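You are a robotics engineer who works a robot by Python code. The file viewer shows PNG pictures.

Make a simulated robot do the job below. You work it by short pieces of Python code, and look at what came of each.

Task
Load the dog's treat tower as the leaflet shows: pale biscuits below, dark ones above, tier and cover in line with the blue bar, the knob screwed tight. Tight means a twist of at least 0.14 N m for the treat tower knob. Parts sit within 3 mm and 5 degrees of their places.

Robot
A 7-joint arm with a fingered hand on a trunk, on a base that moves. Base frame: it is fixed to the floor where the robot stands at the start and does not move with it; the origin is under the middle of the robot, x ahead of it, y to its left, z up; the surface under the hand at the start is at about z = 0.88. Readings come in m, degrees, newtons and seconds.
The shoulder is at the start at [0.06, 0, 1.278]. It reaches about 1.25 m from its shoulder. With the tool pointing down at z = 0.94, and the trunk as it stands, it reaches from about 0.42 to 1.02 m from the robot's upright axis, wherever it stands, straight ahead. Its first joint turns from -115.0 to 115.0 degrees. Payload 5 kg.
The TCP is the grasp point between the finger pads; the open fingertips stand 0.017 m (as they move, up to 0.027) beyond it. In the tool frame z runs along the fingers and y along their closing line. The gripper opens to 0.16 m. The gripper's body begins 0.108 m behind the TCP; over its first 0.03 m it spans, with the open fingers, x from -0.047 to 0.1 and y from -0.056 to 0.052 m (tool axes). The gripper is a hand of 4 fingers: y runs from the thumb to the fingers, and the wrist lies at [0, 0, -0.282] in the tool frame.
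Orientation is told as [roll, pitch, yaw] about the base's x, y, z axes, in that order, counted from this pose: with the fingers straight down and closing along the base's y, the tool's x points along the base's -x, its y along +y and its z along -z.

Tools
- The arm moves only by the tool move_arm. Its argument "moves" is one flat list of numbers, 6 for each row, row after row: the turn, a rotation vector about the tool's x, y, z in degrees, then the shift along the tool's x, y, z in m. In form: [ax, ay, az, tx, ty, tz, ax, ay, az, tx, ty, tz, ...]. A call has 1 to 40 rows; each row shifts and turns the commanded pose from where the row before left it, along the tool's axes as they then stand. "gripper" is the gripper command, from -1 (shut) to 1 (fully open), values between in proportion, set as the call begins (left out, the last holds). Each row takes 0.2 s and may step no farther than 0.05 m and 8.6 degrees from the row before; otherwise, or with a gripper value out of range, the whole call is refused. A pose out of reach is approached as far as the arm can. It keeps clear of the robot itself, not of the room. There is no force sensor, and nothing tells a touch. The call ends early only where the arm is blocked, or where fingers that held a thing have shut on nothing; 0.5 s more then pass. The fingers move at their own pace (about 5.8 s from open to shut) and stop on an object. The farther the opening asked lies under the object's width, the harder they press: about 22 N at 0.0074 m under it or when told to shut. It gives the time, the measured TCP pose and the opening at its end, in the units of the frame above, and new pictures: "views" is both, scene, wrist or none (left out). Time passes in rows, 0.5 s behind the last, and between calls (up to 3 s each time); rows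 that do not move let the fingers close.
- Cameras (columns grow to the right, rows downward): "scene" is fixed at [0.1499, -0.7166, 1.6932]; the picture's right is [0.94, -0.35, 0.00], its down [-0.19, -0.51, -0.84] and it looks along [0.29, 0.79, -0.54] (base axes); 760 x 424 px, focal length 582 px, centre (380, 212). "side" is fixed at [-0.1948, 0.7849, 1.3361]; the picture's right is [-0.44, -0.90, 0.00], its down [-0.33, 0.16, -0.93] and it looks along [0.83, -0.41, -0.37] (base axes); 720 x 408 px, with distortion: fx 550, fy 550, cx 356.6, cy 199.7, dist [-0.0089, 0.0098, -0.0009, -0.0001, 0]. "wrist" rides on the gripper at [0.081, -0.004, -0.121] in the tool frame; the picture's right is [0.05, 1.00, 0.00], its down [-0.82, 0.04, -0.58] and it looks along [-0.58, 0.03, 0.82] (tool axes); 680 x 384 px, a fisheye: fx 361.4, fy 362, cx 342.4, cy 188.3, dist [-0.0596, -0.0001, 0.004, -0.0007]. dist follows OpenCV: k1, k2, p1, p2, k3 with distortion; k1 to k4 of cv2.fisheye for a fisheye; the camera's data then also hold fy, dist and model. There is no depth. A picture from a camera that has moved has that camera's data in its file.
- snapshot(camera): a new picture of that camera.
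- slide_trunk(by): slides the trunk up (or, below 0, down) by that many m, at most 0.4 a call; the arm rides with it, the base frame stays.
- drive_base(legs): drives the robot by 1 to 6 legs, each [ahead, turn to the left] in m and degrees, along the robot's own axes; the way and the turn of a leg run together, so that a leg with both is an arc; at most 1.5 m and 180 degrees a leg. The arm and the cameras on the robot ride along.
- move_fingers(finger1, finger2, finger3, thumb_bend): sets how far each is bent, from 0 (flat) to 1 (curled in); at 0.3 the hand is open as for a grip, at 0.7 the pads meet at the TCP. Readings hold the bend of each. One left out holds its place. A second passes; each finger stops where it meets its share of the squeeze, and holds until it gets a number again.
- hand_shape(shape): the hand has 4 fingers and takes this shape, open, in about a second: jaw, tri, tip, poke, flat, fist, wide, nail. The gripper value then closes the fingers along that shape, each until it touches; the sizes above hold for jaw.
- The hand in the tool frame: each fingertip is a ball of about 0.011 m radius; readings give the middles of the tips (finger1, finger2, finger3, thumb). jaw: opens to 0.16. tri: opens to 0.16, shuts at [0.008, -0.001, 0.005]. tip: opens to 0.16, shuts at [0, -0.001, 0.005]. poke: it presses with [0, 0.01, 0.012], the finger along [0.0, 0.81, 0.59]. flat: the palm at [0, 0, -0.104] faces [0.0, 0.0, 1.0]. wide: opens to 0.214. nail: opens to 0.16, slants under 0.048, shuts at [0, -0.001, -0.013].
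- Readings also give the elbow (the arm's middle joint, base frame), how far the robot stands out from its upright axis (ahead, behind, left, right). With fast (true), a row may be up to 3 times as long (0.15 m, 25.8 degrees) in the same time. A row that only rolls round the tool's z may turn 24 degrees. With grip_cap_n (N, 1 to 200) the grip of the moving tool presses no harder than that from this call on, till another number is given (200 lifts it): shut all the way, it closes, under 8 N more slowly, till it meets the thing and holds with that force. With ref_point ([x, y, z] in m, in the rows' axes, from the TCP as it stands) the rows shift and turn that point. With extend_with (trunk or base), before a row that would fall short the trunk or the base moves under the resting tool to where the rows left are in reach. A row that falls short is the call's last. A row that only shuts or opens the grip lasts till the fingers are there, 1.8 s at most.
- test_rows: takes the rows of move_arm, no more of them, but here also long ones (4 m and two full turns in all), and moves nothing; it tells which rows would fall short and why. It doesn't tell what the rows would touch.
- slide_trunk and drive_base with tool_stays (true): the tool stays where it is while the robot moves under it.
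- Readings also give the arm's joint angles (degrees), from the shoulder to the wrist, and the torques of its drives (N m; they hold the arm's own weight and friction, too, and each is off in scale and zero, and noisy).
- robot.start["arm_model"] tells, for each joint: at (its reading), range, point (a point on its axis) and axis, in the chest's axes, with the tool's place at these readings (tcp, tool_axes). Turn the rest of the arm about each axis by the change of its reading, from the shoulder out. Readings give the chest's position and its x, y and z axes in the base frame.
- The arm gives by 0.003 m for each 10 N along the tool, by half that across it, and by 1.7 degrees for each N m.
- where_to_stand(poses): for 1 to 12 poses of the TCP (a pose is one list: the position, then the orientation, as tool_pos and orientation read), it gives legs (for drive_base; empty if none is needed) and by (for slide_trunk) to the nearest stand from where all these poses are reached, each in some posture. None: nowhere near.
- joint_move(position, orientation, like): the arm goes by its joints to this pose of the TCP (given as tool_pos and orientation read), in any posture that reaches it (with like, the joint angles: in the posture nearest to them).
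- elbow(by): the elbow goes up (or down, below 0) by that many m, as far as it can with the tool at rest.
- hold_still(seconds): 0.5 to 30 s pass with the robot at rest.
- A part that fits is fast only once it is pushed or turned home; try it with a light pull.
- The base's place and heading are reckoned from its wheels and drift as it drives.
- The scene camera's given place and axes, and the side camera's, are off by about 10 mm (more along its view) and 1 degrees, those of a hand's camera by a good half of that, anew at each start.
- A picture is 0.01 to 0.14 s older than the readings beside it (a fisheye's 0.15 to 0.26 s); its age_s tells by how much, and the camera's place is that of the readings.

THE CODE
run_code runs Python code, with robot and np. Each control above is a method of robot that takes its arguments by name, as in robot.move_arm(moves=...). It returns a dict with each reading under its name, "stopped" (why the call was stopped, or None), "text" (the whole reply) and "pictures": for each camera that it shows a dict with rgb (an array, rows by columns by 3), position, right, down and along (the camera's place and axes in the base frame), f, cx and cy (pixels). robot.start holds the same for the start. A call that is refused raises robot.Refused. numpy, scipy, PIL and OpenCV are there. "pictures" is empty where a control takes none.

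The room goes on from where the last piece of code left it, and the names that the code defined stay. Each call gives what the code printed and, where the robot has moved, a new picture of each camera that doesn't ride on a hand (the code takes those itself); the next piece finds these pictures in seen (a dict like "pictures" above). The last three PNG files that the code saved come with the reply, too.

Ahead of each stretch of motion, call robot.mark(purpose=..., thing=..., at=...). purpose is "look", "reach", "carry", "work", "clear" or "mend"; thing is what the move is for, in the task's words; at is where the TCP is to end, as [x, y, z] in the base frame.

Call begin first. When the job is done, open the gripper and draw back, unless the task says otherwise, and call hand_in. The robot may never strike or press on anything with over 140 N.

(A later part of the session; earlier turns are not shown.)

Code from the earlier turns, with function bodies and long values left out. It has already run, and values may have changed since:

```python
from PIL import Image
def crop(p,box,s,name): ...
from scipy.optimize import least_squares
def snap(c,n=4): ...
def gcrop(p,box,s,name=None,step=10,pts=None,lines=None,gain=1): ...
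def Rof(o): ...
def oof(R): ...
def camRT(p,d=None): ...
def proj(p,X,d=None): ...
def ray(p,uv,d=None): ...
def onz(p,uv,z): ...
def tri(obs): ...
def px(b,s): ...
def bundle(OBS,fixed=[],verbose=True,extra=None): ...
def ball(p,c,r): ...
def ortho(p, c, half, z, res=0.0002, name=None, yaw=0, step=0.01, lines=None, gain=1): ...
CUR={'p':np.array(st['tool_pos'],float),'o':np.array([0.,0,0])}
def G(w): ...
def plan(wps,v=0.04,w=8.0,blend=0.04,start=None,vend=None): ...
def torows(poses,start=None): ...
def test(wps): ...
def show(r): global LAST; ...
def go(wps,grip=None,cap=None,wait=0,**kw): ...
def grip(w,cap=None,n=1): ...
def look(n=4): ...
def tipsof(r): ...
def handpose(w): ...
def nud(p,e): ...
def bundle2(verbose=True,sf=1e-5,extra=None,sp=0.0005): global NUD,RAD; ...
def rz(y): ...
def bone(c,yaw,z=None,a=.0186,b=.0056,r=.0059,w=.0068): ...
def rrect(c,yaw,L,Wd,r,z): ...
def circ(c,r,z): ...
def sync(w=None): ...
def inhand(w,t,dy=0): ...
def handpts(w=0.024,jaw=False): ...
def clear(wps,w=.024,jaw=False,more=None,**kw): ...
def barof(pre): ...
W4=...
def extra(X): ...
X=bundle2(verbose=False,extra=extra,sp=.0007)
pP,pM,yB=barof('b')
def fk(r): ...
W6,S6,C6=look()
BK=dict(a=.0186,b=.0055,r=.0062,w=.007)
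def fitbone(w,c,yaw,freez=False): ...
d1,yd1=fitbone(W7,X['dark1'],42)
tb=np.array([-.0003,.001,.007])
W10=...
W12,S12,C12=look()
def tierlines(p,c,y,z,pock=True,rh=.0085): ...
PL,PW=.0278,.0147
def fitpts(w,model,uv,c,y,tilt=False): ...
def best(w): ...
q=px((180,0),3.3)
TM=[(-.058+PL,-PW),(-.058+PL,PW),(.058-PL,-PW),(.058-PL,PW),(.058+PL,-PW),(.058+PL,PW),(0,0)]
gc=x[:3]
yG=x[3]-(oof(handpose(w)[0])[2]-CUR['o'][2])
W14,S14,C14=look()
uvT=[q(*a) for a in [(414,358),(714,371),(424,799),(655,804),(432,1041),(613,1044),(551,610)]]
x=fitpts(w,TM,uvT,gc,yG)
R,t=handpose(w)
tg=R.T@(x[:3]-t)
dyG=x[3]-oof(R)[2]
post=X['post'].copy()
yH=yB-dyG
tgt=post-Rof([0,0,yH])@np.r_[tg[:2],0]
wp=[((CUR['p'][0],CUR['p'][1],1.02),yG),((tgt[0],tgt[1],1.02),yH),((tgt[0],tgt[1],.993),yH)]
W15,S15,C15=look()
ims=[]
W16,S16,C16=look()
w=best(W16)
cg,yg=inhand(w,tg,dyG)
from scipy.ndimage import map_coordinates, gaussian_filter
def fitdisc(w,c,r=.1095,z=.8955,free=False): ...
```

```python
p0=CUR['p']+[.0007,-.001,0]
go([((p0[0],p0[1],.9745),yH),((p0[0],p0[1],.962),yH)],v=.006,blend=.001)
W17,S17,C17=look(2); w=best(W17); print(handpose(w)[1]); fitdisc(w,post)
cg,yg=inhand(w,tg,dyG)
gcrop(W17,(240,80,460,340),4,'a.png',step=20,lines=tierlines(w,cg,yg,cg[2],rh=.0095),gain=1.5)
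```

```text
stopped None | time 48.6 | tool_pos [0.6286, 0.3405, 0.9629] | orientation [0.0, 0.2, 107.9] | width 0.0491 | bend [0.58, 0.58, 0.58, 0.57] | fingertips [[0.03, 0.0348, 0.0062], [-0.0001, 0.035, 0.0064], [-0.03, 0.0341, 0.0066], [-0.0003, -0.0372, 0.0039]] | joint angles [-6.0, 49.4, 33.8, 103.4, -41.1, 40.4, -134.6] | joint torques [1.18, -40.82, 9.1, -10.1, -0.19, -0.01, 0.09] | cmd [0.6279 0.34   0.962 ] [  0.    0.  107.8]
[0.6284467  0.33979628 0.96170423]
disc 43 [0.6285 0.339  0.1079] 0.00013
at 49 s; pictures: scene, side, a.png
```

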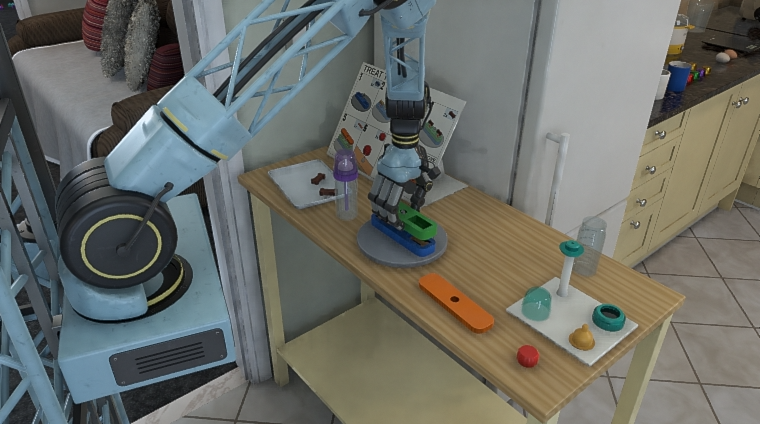

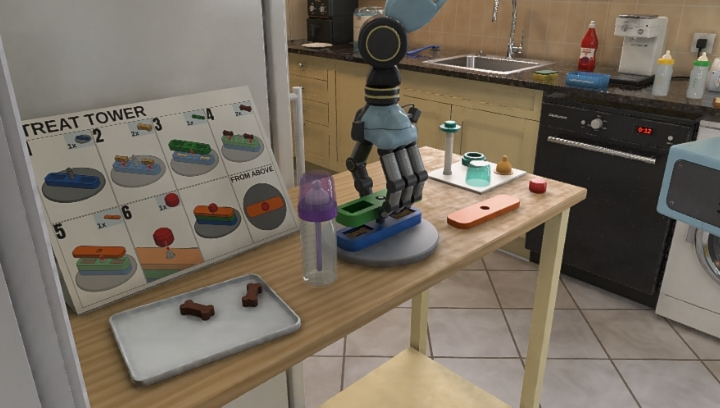

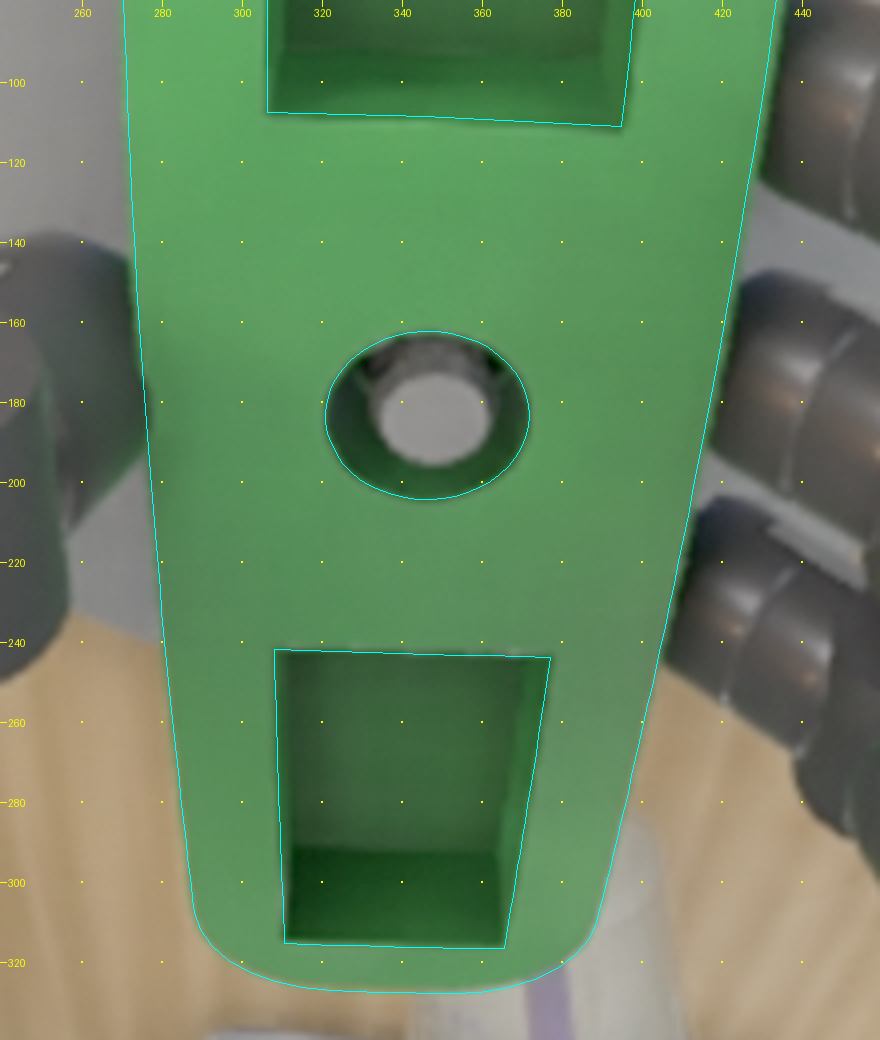

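```python
p0=CUR['p']+[-.001,.0004,0]
go([((p0[0],p0[1],.958),yH),((p0[0],p0[1],.934),yH)],v=.009,blend=.002)
W18,S18,C18=look(2); w=best(W18); print(handpose(w)[1]); fitdisc(w,post)
cg,yg=inhand(w,tg,dyG)
gcrop(W18,(240,80,460,340),3,'a.png',step=20,lines=tierlines(w,cg,yg,cg[2],rh=.0095),gain=1.5)
gcrop(S18,(320,160,445,270),9,'b.png',gain=1.3)
gcrop(C18,(350,180,455,270),9,'c.png',gain=1.3)
```

```text
stopped None | time 49.8 | tool_pos [0.627, 0.3406, 0.9365] | orientation [-0.1, 0.2, 107.9] | width 0.0494 | bend [0.58, 0.58, 0.58, 0.57] | fingertips [[0.03, 0.0348, 0.0062], [-0.0001, 0.035, 0.0064], [-0.03, 0.0341, 0.0066], [-0.0003, -0.0372, 0.0039]] | joint angles [-7.2, 51.5, 32.3, 103.1, -42.6, 38.4, -133.4] | joint torques [0.94, -38.0, 7.57, -7.71, 0.08, 0.1, 0.07] | cmd [0.6269 0.3404 0.934 ] [  0.    0.  107.8]
[0.62737131 0.3410717  0.93555084]
disc 50 [0.6284 0.3399 0.1075] 0.00031
at 50 s; pictures: scene, side, a.png, b.png, c.png
```

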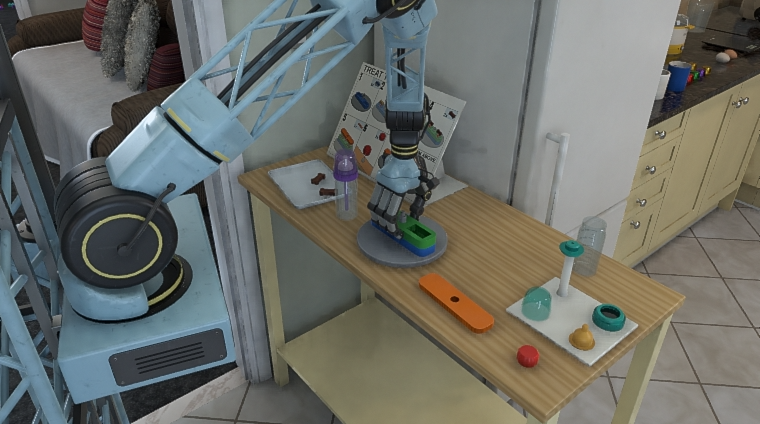

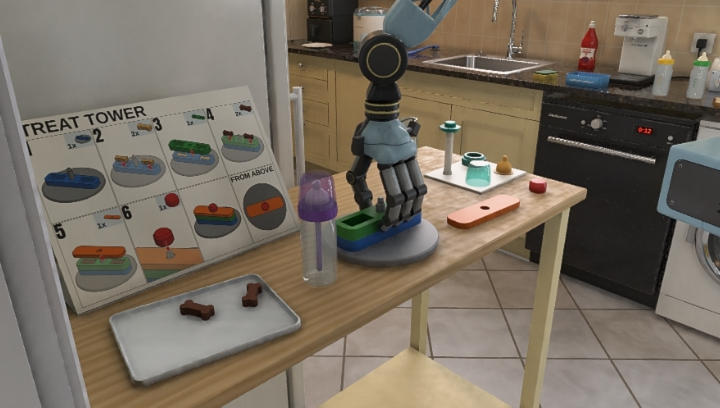

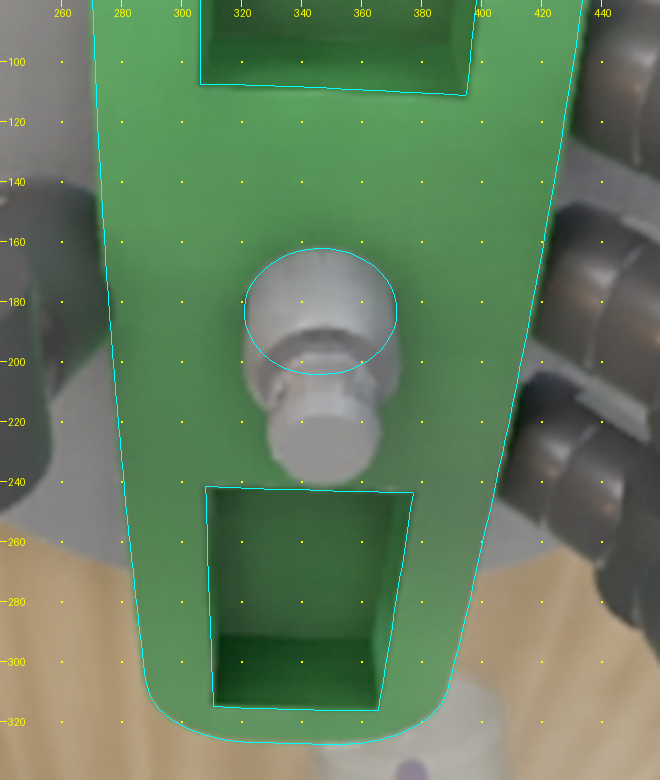

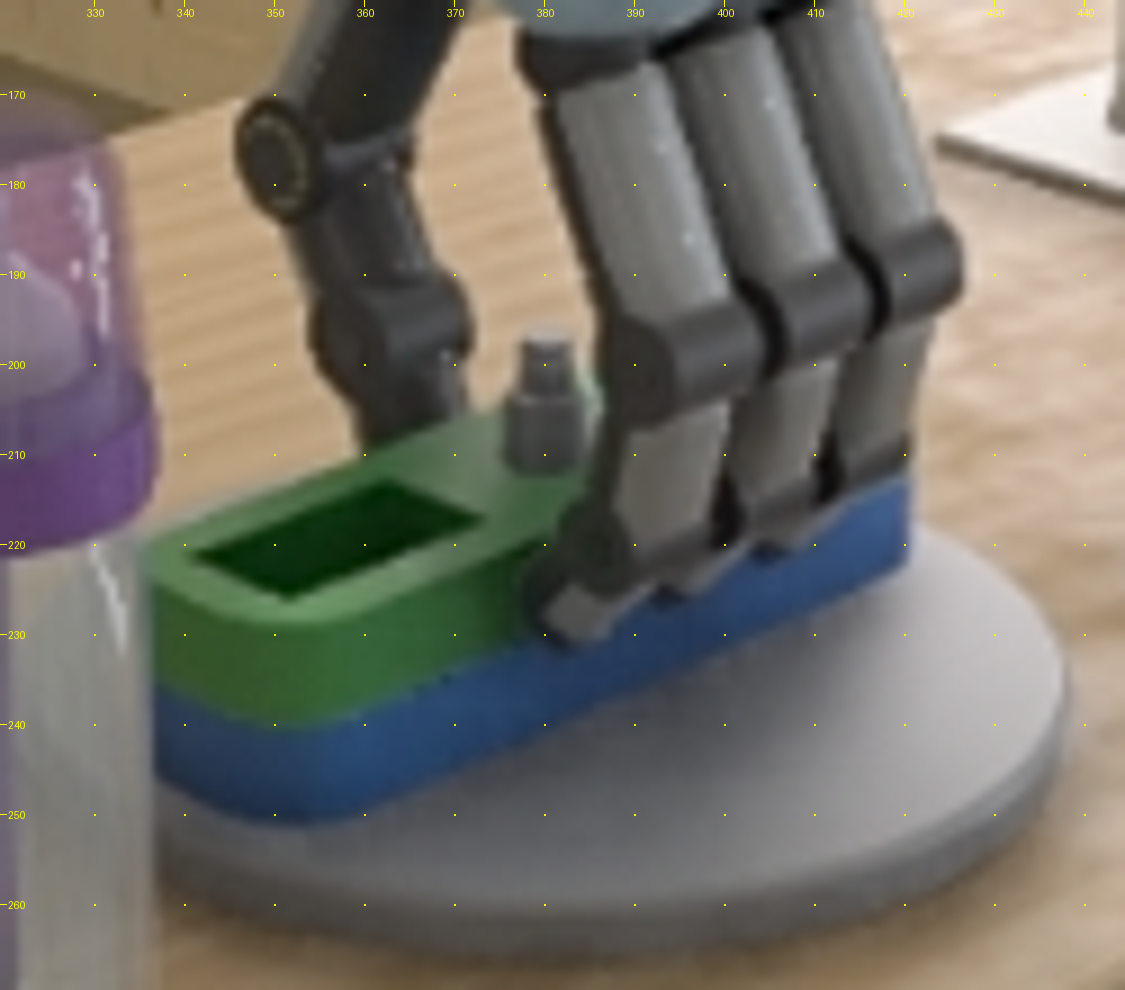

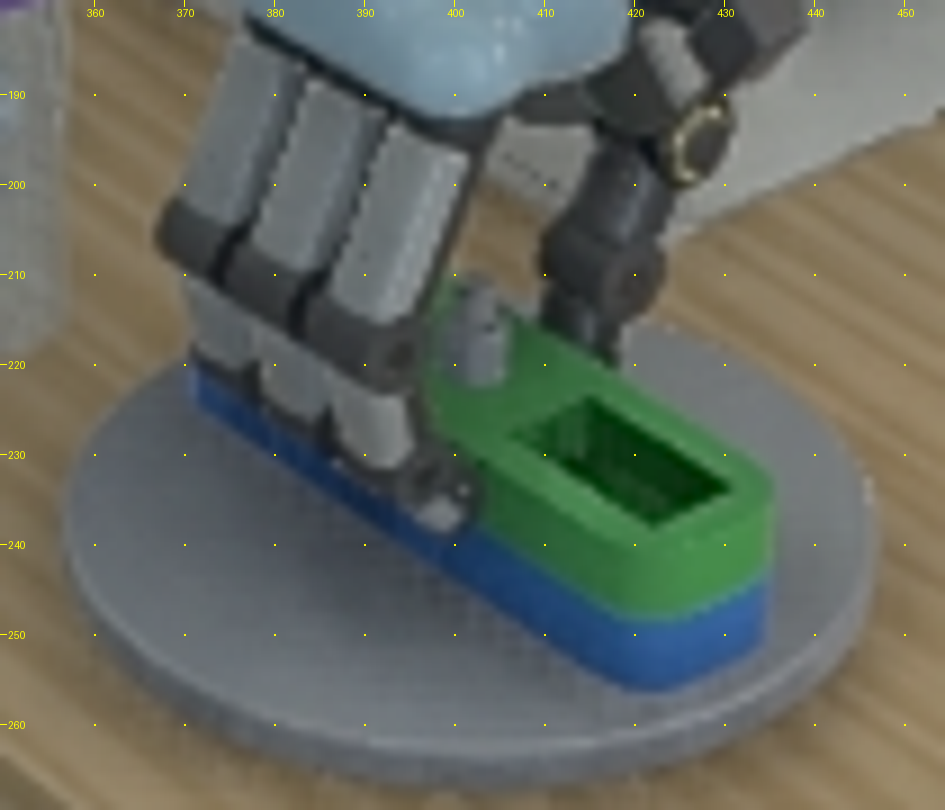

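```python
robot.mark(purpose='clear',thing='green tier',at=[.627,.341,1.03])
grip(.072)
W19,S19,C19=look(2)
go([((.627,.341,1.03),yH)],v=.03)
robot.mark(purpose='reach',thing='dark biscuit',at=[d1[0],d1[1],.902])
show(robot.hand_shape(shape='tip'))
wp=[((.62,.35,1.14),103),((d1[0],d1[1],1.14),52),((d1[0],d1[1],1.0),yd1),((d1[0],d1[1],.945),yd1)]
if clear(wp,w=.1,blend=.07)>.025:
    go(wp,blend=.07,v=.031,grip=.024)
    W20,S20,C20=look(); w=best(W20); print(handpose(w)[1])
    d1,yd1=fitbone(w,d1,yd1); print(d1,yd1)
    gcrop(W20,(60,0,480,260),3.3,'a.png',step=20,lines=[proj(w,bone(d1,yd1)),proj(w,bone(X['dark2'],-27))],gain=1.3)
```

```text
stopped None | time 51.1 | tool_pos [0.6286, 0.3407, 0.9324] | orientation [0.0, 0.2, 107.9] | width 0.0703 | bend [0.52, 0.53, 0.52, 0.52] | fingertips [[0.03, 0.0463, 0.0064], [0.0, 0.0458, 0.0063], [-0.0303, 0.0468, 0.007], [0.0003, -0.0482, 0.004]] | joint angles [-7.3, 51.7, 32.1, 103.1, -42.7, 38.3, -133.2] | joint torques [-0.73, -41.58, 10.11, -8.6, 0.25, -0.16, 0.08] | cmd [0.6269 0.3404 0.934 ] [  0.    0.  107.8]
stopped None | time 52.5 | tool_pos [0.6281, 0.3432, 1.0313] | orientation [-0.1, 0.2, 107.9] | width 0.071 | bend [0.52, 0.52, 0.52, 0.52] | fingertips [[0.03, 0.0463, 0.0064], [0.0, 0.0458, 0.0063], [-0.0299, 0.0462, 0.0064], [0.0003, -0.0482, 0.004]] | joint angles [-3.4, 44.3, 38.0, 103.4, -37.3, 45.7, -137.2] | joint torques [-1.57, -37.62, 10.31, -10.39, 0.22, -0.14, 0.17] | cmd [0.627 0.341 1.03 ] [  0.    0.  107.8]
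stopped None | time 53.4 | tool_pos [0.6275, 0.3428, 1.03] | orientation [0.0, 0.2, 107.9] | width 0.16 | bend [0.06, 0.31, 0.05, 0.31] | fingertips [[0.0301, 0.1199, -0.011], [0.0002, 0.0891, 0.0066], [-0.0298, 0.1206, -0.0108], [-0.0006, -0.0908, 0.0054]] | joint angles [-3.4, 44.4, 38.0, 103.3, -37.3, 45.7, -137.2] | joint torques [-1.13, -37.52, 9.83, -10.42, 0.26, -0.07, 0.21] | cmd [0.627 0.341 1.03 ] [  0.    0.  107.8]
18 rows {'bottle': (0.052, [0.576, 0.508, 1.14, 80.055])}
stopped None | time 58.4 | tool_pos [0.5224, 0.7017, 0.9455] | orientation [0.0, 0.4, 42.9] | width 0.024 | bend [0.04, 0.64, 0.02, 0.64] | fingertips [[0.0301, 0.1199, -0.011], [0.0002, 0.0221, 0.0066], [-0.0303, 0.122, -0.0132], [-0.0003, -0.0253, 0.0037]] | joint angles [-44.2, 62.9, 23.3, 68.6, -25.8, 53.7, -61.5] | joint torques [-0.37, -50.95, 8.26, -12.18, 0.3, -0.29, 0.18] | cmd [0.5233 0.7003 0.945 ] [ 0.   0.  42.5]
[0.52195837 0.70115921 0.94486113]
[0.52461195 0.70222142 0.89516652] 42.35730099793406
at 58 s; pictures: scene, side, a.png
```

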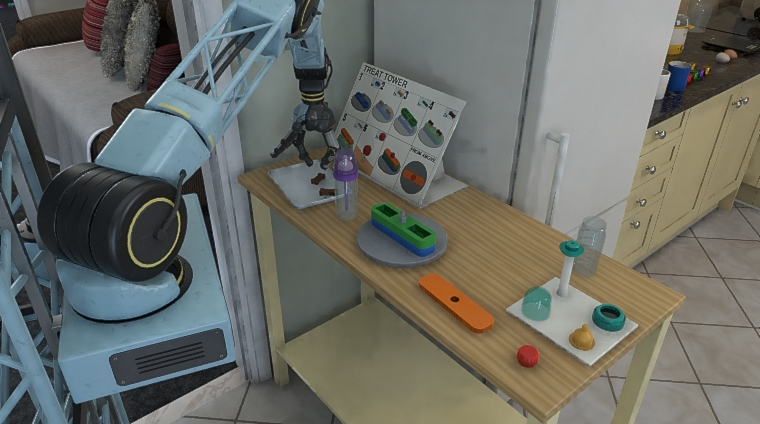

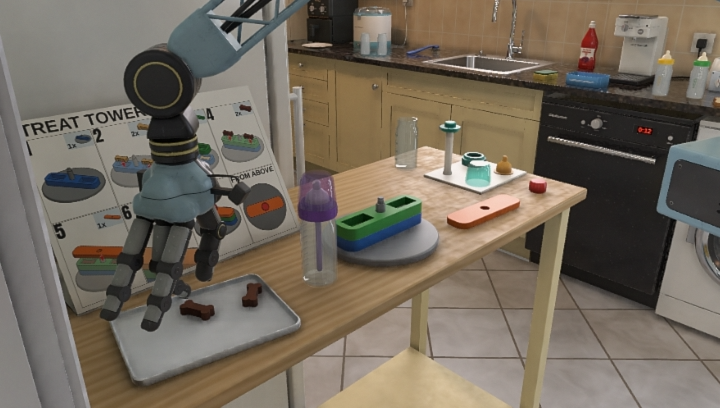

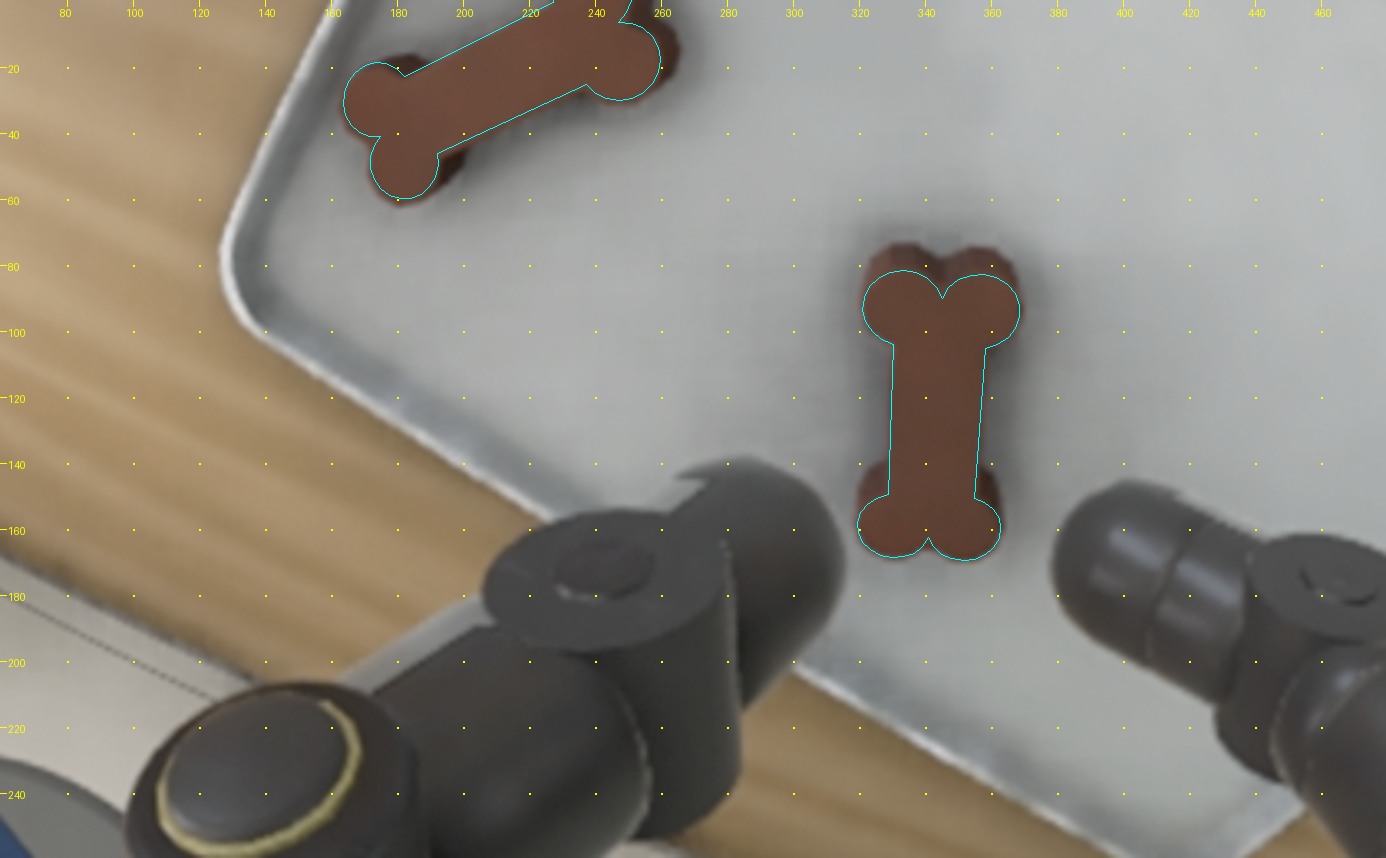

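```python
def sync2(w):
    sync(w); o=oof(handpose(w)[0]); o[2]=CUR['o'][2]+(o[2]-CUR['o'][2]+180)%360-180; CUR['o']=o
sync2(w)
d2,yd2=fitbone(w,X['dark2'],-27); print('dark2',d2,yd2)
q=px((60,0),3.3)
rimo=onz(w,[q(326,5),q(228,222)],.890); rimi=onz(w,[q(344,5),q(243,222)],.890); rimf=onz(w,[q(372,5),q(272,222)],.8832)
print(rimo,rimi,rimf)
go([((d1[0]-.0006,d1[1]-.0008,.9005),yd1)],v=.02)
grip(0,cap=5)
W21,S21,C21=look(2); print(handpose(best(W21))[1])
if .008<LAST['width']<.015:
    robot.mark(purpose='carry',thing='dark biscuit',at=[pP[0],pP[1],.958])
    go([((d1[0],d1[1],.96),yd1)],v=.02)
    W22,S22,C22=look(2); w=best(W22)
    cb,yb=fitbone(w,*inhand(w,tb)); R,t=handpose(w); tb=R.T@(cb-t); dyb=yb-oof(R)[2]; print(tb,dyb)
    gcrop(W22,(180,60,480,260),4,'b.png',lines=[proj(w,bone(cb,yb))],gain=1.5)
```

```text
sync d [-1.3  0.8 -0.1] [0.03 0.38 0.36]
dark2 [0.52940288 0.61681464 0.89518779] -26.99832030919586
[[0.53813827 0.584284   0.89      ]
 [0.57932672 0.59021539 0.89      ]] [[0.53630003 0.58706859 0.89      ]
 [0.57740926 0.59283395 0.89      ]] [[0.53603141 0.58909426 0.8832    ]
 [0.57794788 0.59582085 0.8832    ]]
stopped None | time 59.4 | tool_pos [0.5235, 0.7017, 0.9027] | orientation [-0.2, -0.3, 42.2] | width 0.0241 | bend [0.04, 0.64, 0.02, 0.64] | fingertips [[0.0301, 0.1199, -0.011], [0.0006, 0.022, 0.0053], [-0.0303, 0.122, -0.0132], [-0.0003, -0.0253, 0.0037]] | joint angles [-44.9, 66.0, 22.1, 67.8, -26.7, 50.9, -60.5] | joint torques [-0.39, -47.87, 6.49, -11.02, 0.02, -0.42, 0.03] | cmd [0.524  0.7014 0.9005] [ 0.   0.  42.4]
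stopped None | time 60.9 | tool_pos [0.526, 0.7009, 0.9028] | orientation [-0.4, -0.3, 42.2] | width 0.0121 | bend [0.1, 0.68, 0.12, 0.66] | fingertips [[0.0305, 0.1141, -0.0065], [-0.0007, 0.014, 0.0058], [-0.0302, 0.1131, -0.005], [-0.0002, -0.0184, 0.0034]] | joint angles [-44.9, 66.0, 22.0, 67.8, -26.8, 50.8, -60.4] | joint torques [-0.93, -48.23, 7.76, -10.68, 0.56, -0.35, 0.11] | cmd [0.524  0.7014 0.9005] [ 0.   0.  42.4]
[0.52560569 0.70072222 0.90190433]
stopped None | time 62.4 | tool_pos [0.524, 0.701, 0.9603] | orientation [-0.2, -0.3, 42.2] | width 0.0107 | bend [0.12, 0.68, 0.23, 0.67] | fingertips [[0.0295, 0.1117, -0.0038], [-0.0007, 0.014, 0.0058], [-0.0296, 0.1003, 0.0016], [-0.0002, -0.0184, 0.0034]] | joint angles [-44.2, 61.6, 23.1, 69.0, -25.7, 53.9, -60.9] | joint torques [-0.47, -49.4, 8.28, -12.82, 0.43, -0.15, 0.16] | cmd [0.5246 0.7022 0.96  ] [ 0.   0.  42.4]
[-7.60634423e-05 -6.58936529e-04  7.00349584e-03] -0.8614101901580753
at 62 s; pictures: scene, side, b.png
```

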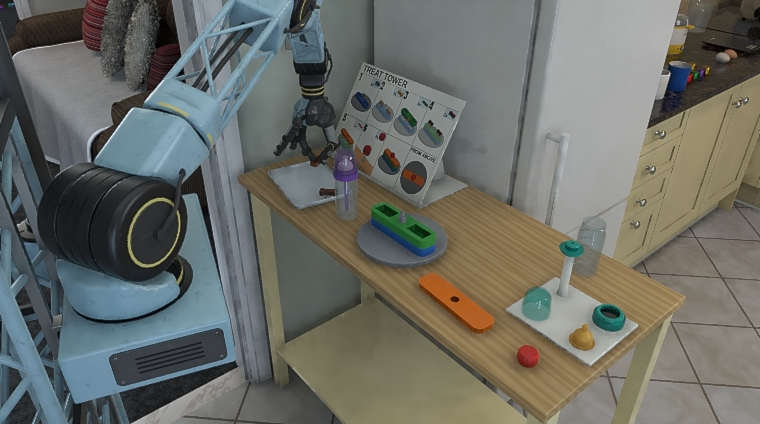

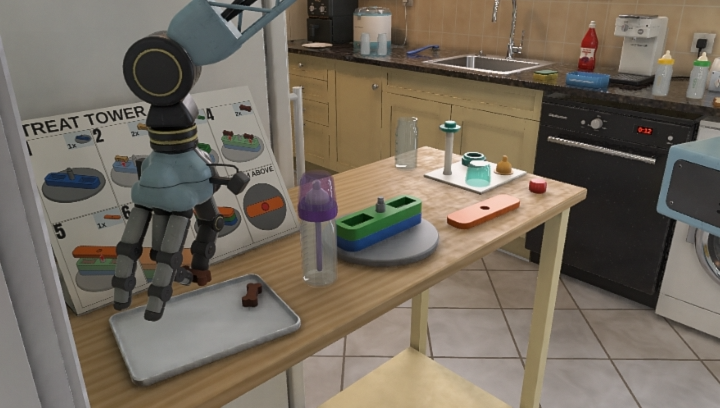

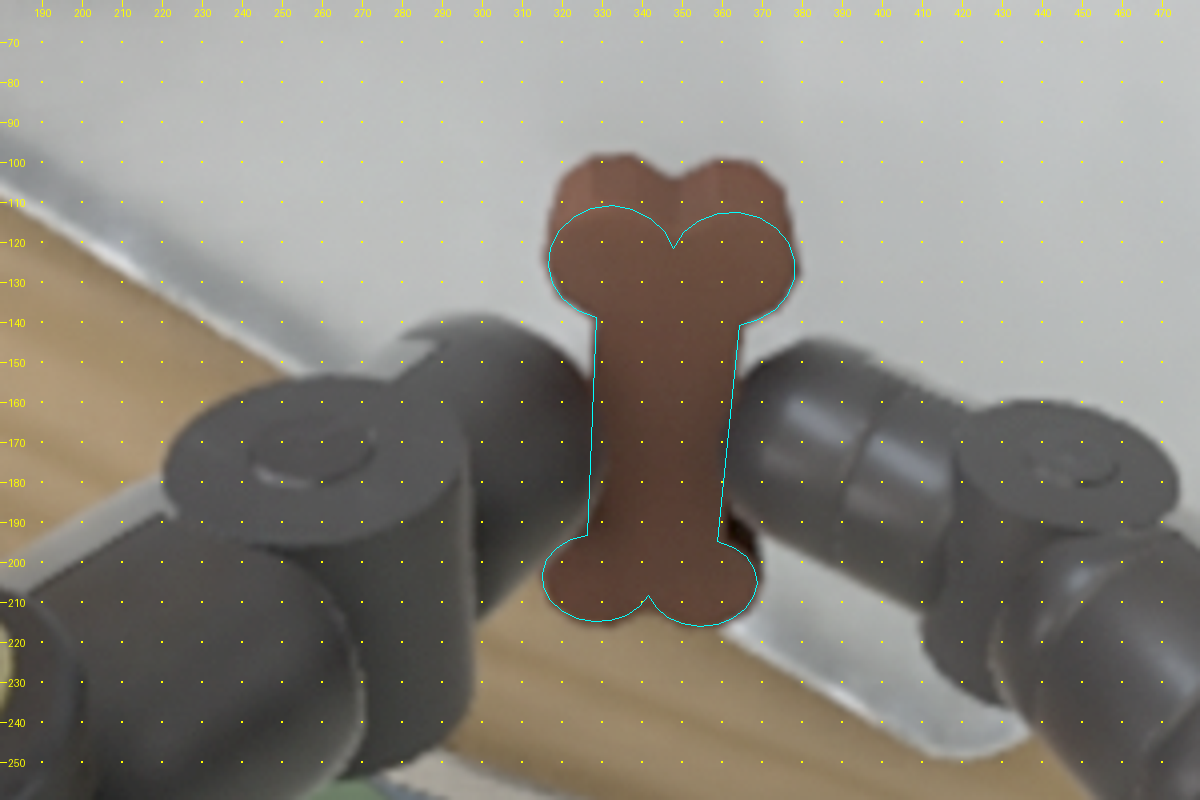

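```python
zG=pP[2]+.022
gP=np.r_[pP[:2],zG]; gM=np.r_[pM[:2],zG]
yH=yB-dyb
tgt=gP-Rof([0,0,yH])@np.r_[tb[:2],0]
wp=[((.525,.69,1.14),55),((tgt[0],tgt[1]-.005,1.14),yH),((tgt[0],tgt[1],.977),yH)]
if clear(wp,blend=.08)>.025:
    go(wp,blend=.08,v=.035)
    W23,S23,C23=look(); w=best(W23); print(handpose(w)[1])
    gcrop(W23,(200,0,500,260),4,'a.png',step=20,lines=tierlines(w,post,yB,zG)+[proj(w,bone(*inhand(w,tb,dyb))),proj(w,bone(*inhand(w,tb,dyb),zG))],gain=1.3)
```

```text
17 rows {'bottle': (0.046, [0.609, 0.396, 0.977, 108.511])}
stopped None | time 66.6 | tool_pos [0.6091, 0.3932, 0.9761] | orientation [-0.3, 0.1, 108.1] | width 0.0107 | bend [0.12, 0.68, 0.23, 0.67] | fingertips [[0.0295, 0.1117, -0.0038], [-0.0007, 0.014, 0.0058], [-0.0296, 0.1003, 0.0016], [-0.0002, -0.0184, 0.0034]] | joint angles [-10.2, 49.3, 35.1, 101.5, -40.4, 42.3, -131.0] | joint torques [-0.09, -41.43, 10.44, -9.47, 0.18, -0.22, 0.13] | cmd [0.6091 0.3959 0.977 ] [  0.    0.  108.5]
[0.6097096  0.39288401 0.9757825 ]
at 67 s; pictures: scene, side, a.png
```

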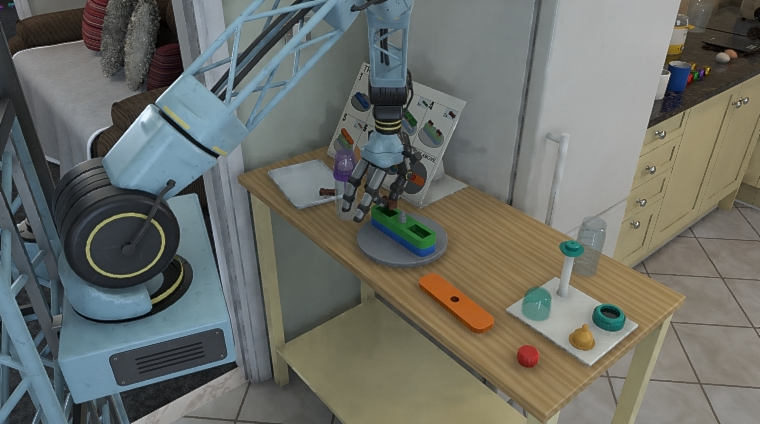

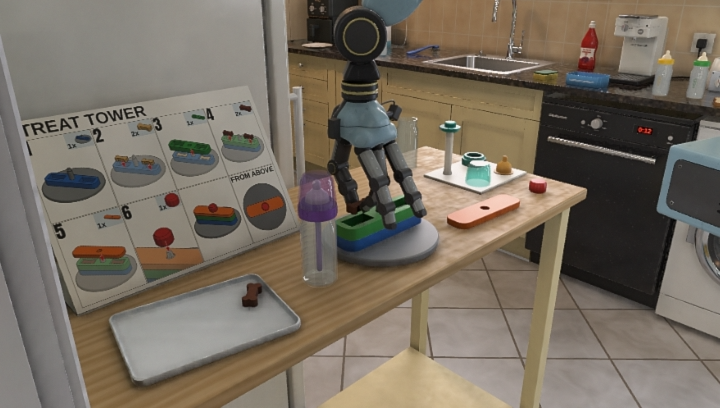

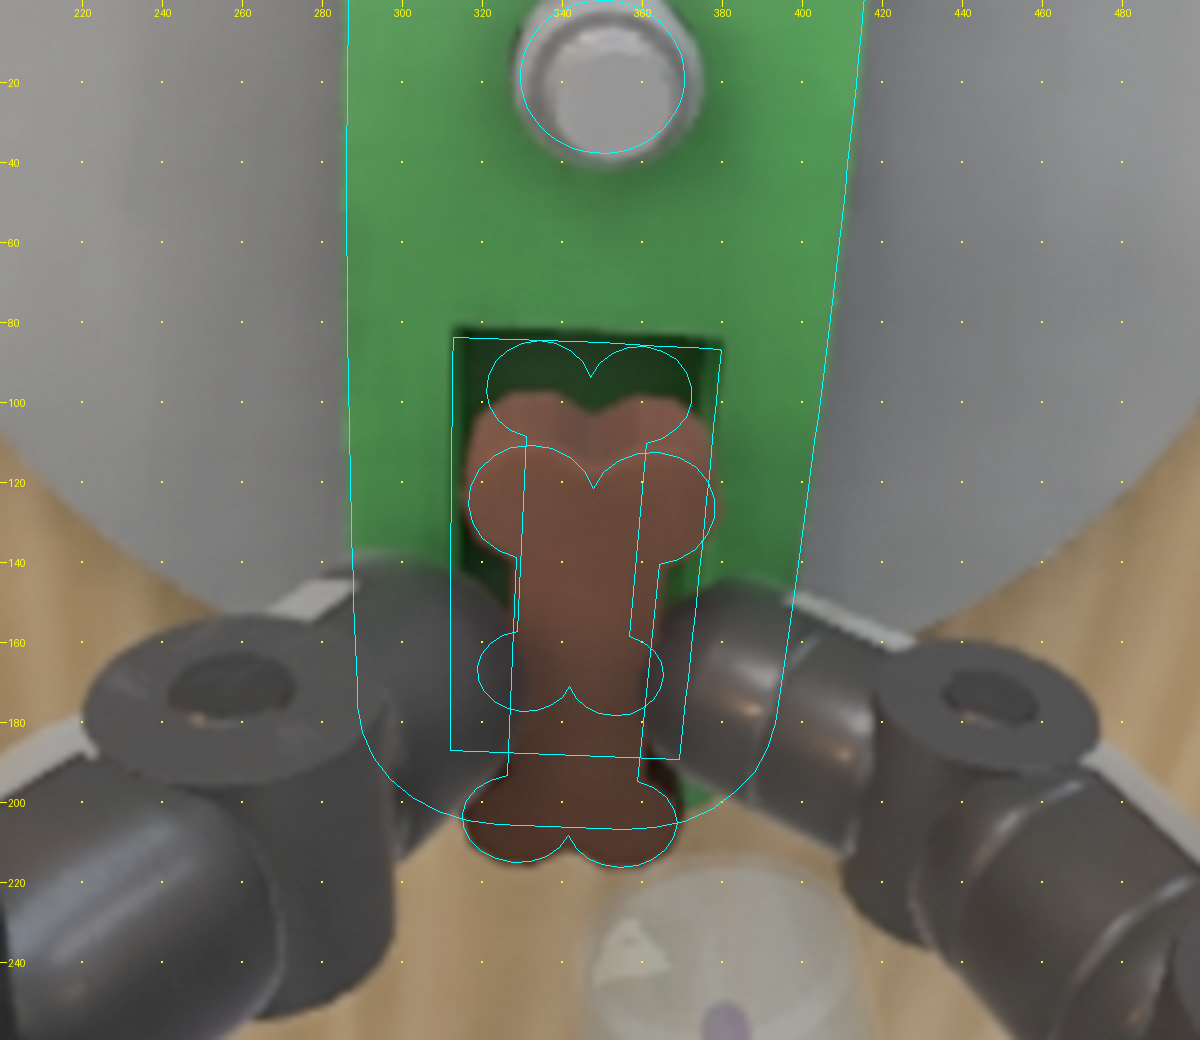

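```python
sync2(w)
q=px((200,0),4)
e=onz(w,[q(451,324),q(723,336)],zG); al=rz(yB)@[1,0,0]; pc=e.mean(0)+PL*al; print(e,pc,np.linalg.norm(e[0]-e[1]))
tgt=pc-Rof([0,0,yH])@np.r_[tb[:2],0]
go([((tgt[0]-.0005,tgt[1]-.0002,zG+.0178),yH)],v=.015)
W24,S24,C24=look(2); w=best(W24); print(handpose(w)[1])
gcrop(W24,(240,60,460,260),4,'a.png',step=20,gain=1.5)
```

```text
sync d [ 0.6 -3.  -1.2] [-0.27  0.07 -0.5 ]
[[0.63293618 0.37285982 0.93917643]
 [0.60453572 0.36371984 0.93917643]] [0.61030694 0.39478119 0.93917643] 0.02983496847621143
stopped None | time 67.5 | tool_pos [0.6089, 0.3963, 0.9591] | orientation [-0.4, 0.0, 108.5] | width 0.0107 | bend [0.12, 0.68, 0.23, 0.67] | fingertips [[0.0295, 0.1117, -0.0038], [-0.0007, 0.014, 0.0058], [-0.0296, 0.1003, 0.0016], [-0.0002, -0.0184, 0.0034]] | joint angles [-11.0, 50.7, 34.1, 101.4, -41.7, 40.8, -130.5] | joint torques [-1.47, -38.28, 10.07, -7.48, 0.44, 0.07, 0.21] | cmd [0.6092 0.3943 0.957 ] [  0.    0.  108.5]
[0.60902921 0.39523807 0.95817612]
at 68 s; pictures: scene, side, a.png
```

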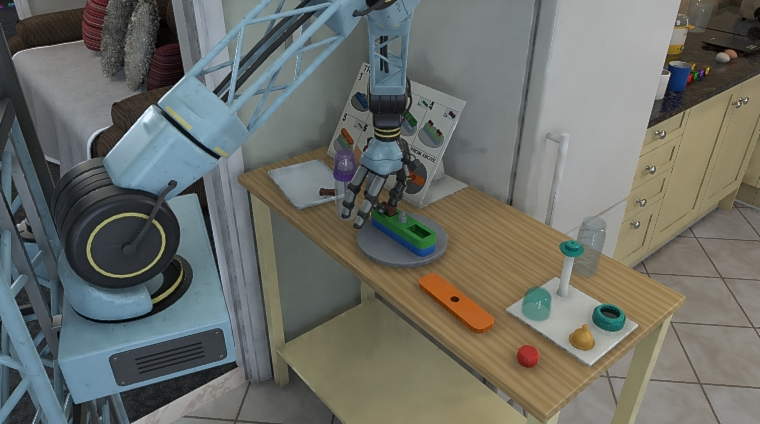

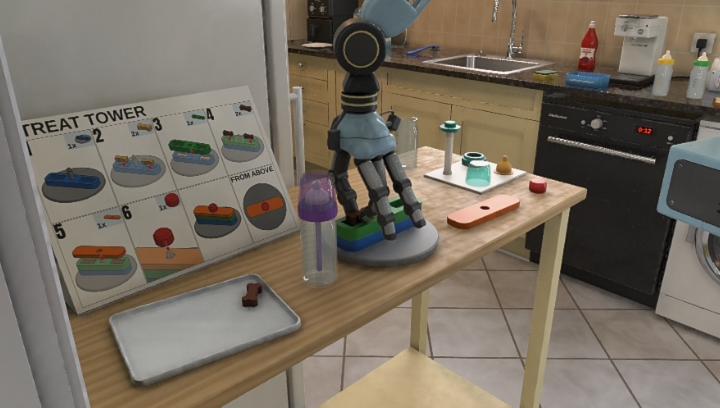

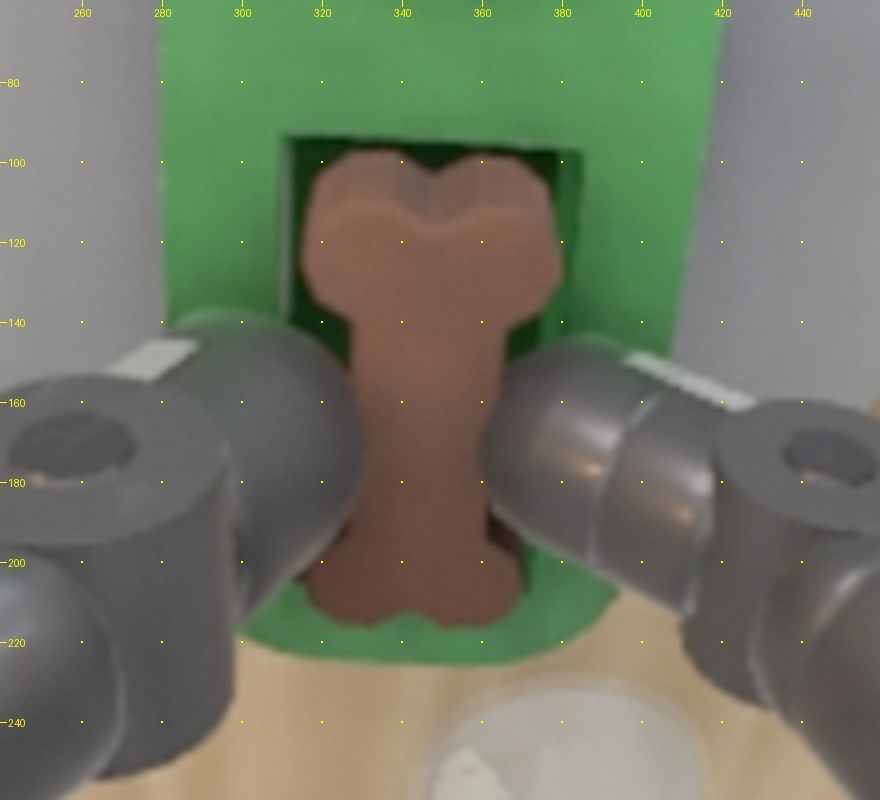

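```python
robot.mark(purpose='clear',thing='dark biscuit',at=CUR['p'].tolist())
grip(0.027)
W25,S25,C25=look(); w=best(W25)
gcrop(W25,(240,20,460,260),4,'a.png',step=20,lines=tierlines(w,post,yB,zG)+[proj(w,bone(gP,yB,zG-.003))],gain=1.5)
ortho(S25,(0.525,0.605),(.07,.07),.890,0.00015,'b.png',lines=[bone(d2,yd2,**BK),rimo+[[-.08,-.0115,0],[0,0,0]],rimi+[[-.08,-.0112,0],[0,0,0]]])
gcrop(S25,(225,262,310,340),12,'c.png',gain=1.3)
for yy in [yd2,yd2+180]:
    clear([((.6,.39,1.14),yy),((d2[0],d2[1]+.02,1.14),yy),((d2[0],d2[1],.9),yy)])
```

```text
stopped None | time 69.8 | tool_pos [0.608, 0.3951, 0.9575] | orientation [-0.2, -0.1, 108.9] | width 0.0296 | bend [0.05, 0.62, 0.07, 0.63] | fingertips [[0.0305, 0.1215, -0.0106], [0.0001, 0.0268, 0.0065], [-0.0302, 0.1165, -0.0075], [0.0006, -0.0266, 0.0045]] | joint angles [-11.0, 50.9, 34.2, 101.4, -41.7, 41.0, -130.9] | joint torques [-1.48, -40.98, 10.51, -9.6, 0.18, -0.24, 0.11] | cmd [0.6092 0.3943 0.957 ] [  0.    0.  108.5]
30 rows {'bottle': (-0.014, [0.606, 0.393, 1.025, 58.104]), 'leaflet': (0.031, [0.529, 0.617, 0.9, -26.998])}
19 rows {'bottle': (-0.011, [0.529, 0.617, 0.9, 153.002])}
at 70 s; pictures: scene, side, a.png, b.png, c.png
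```

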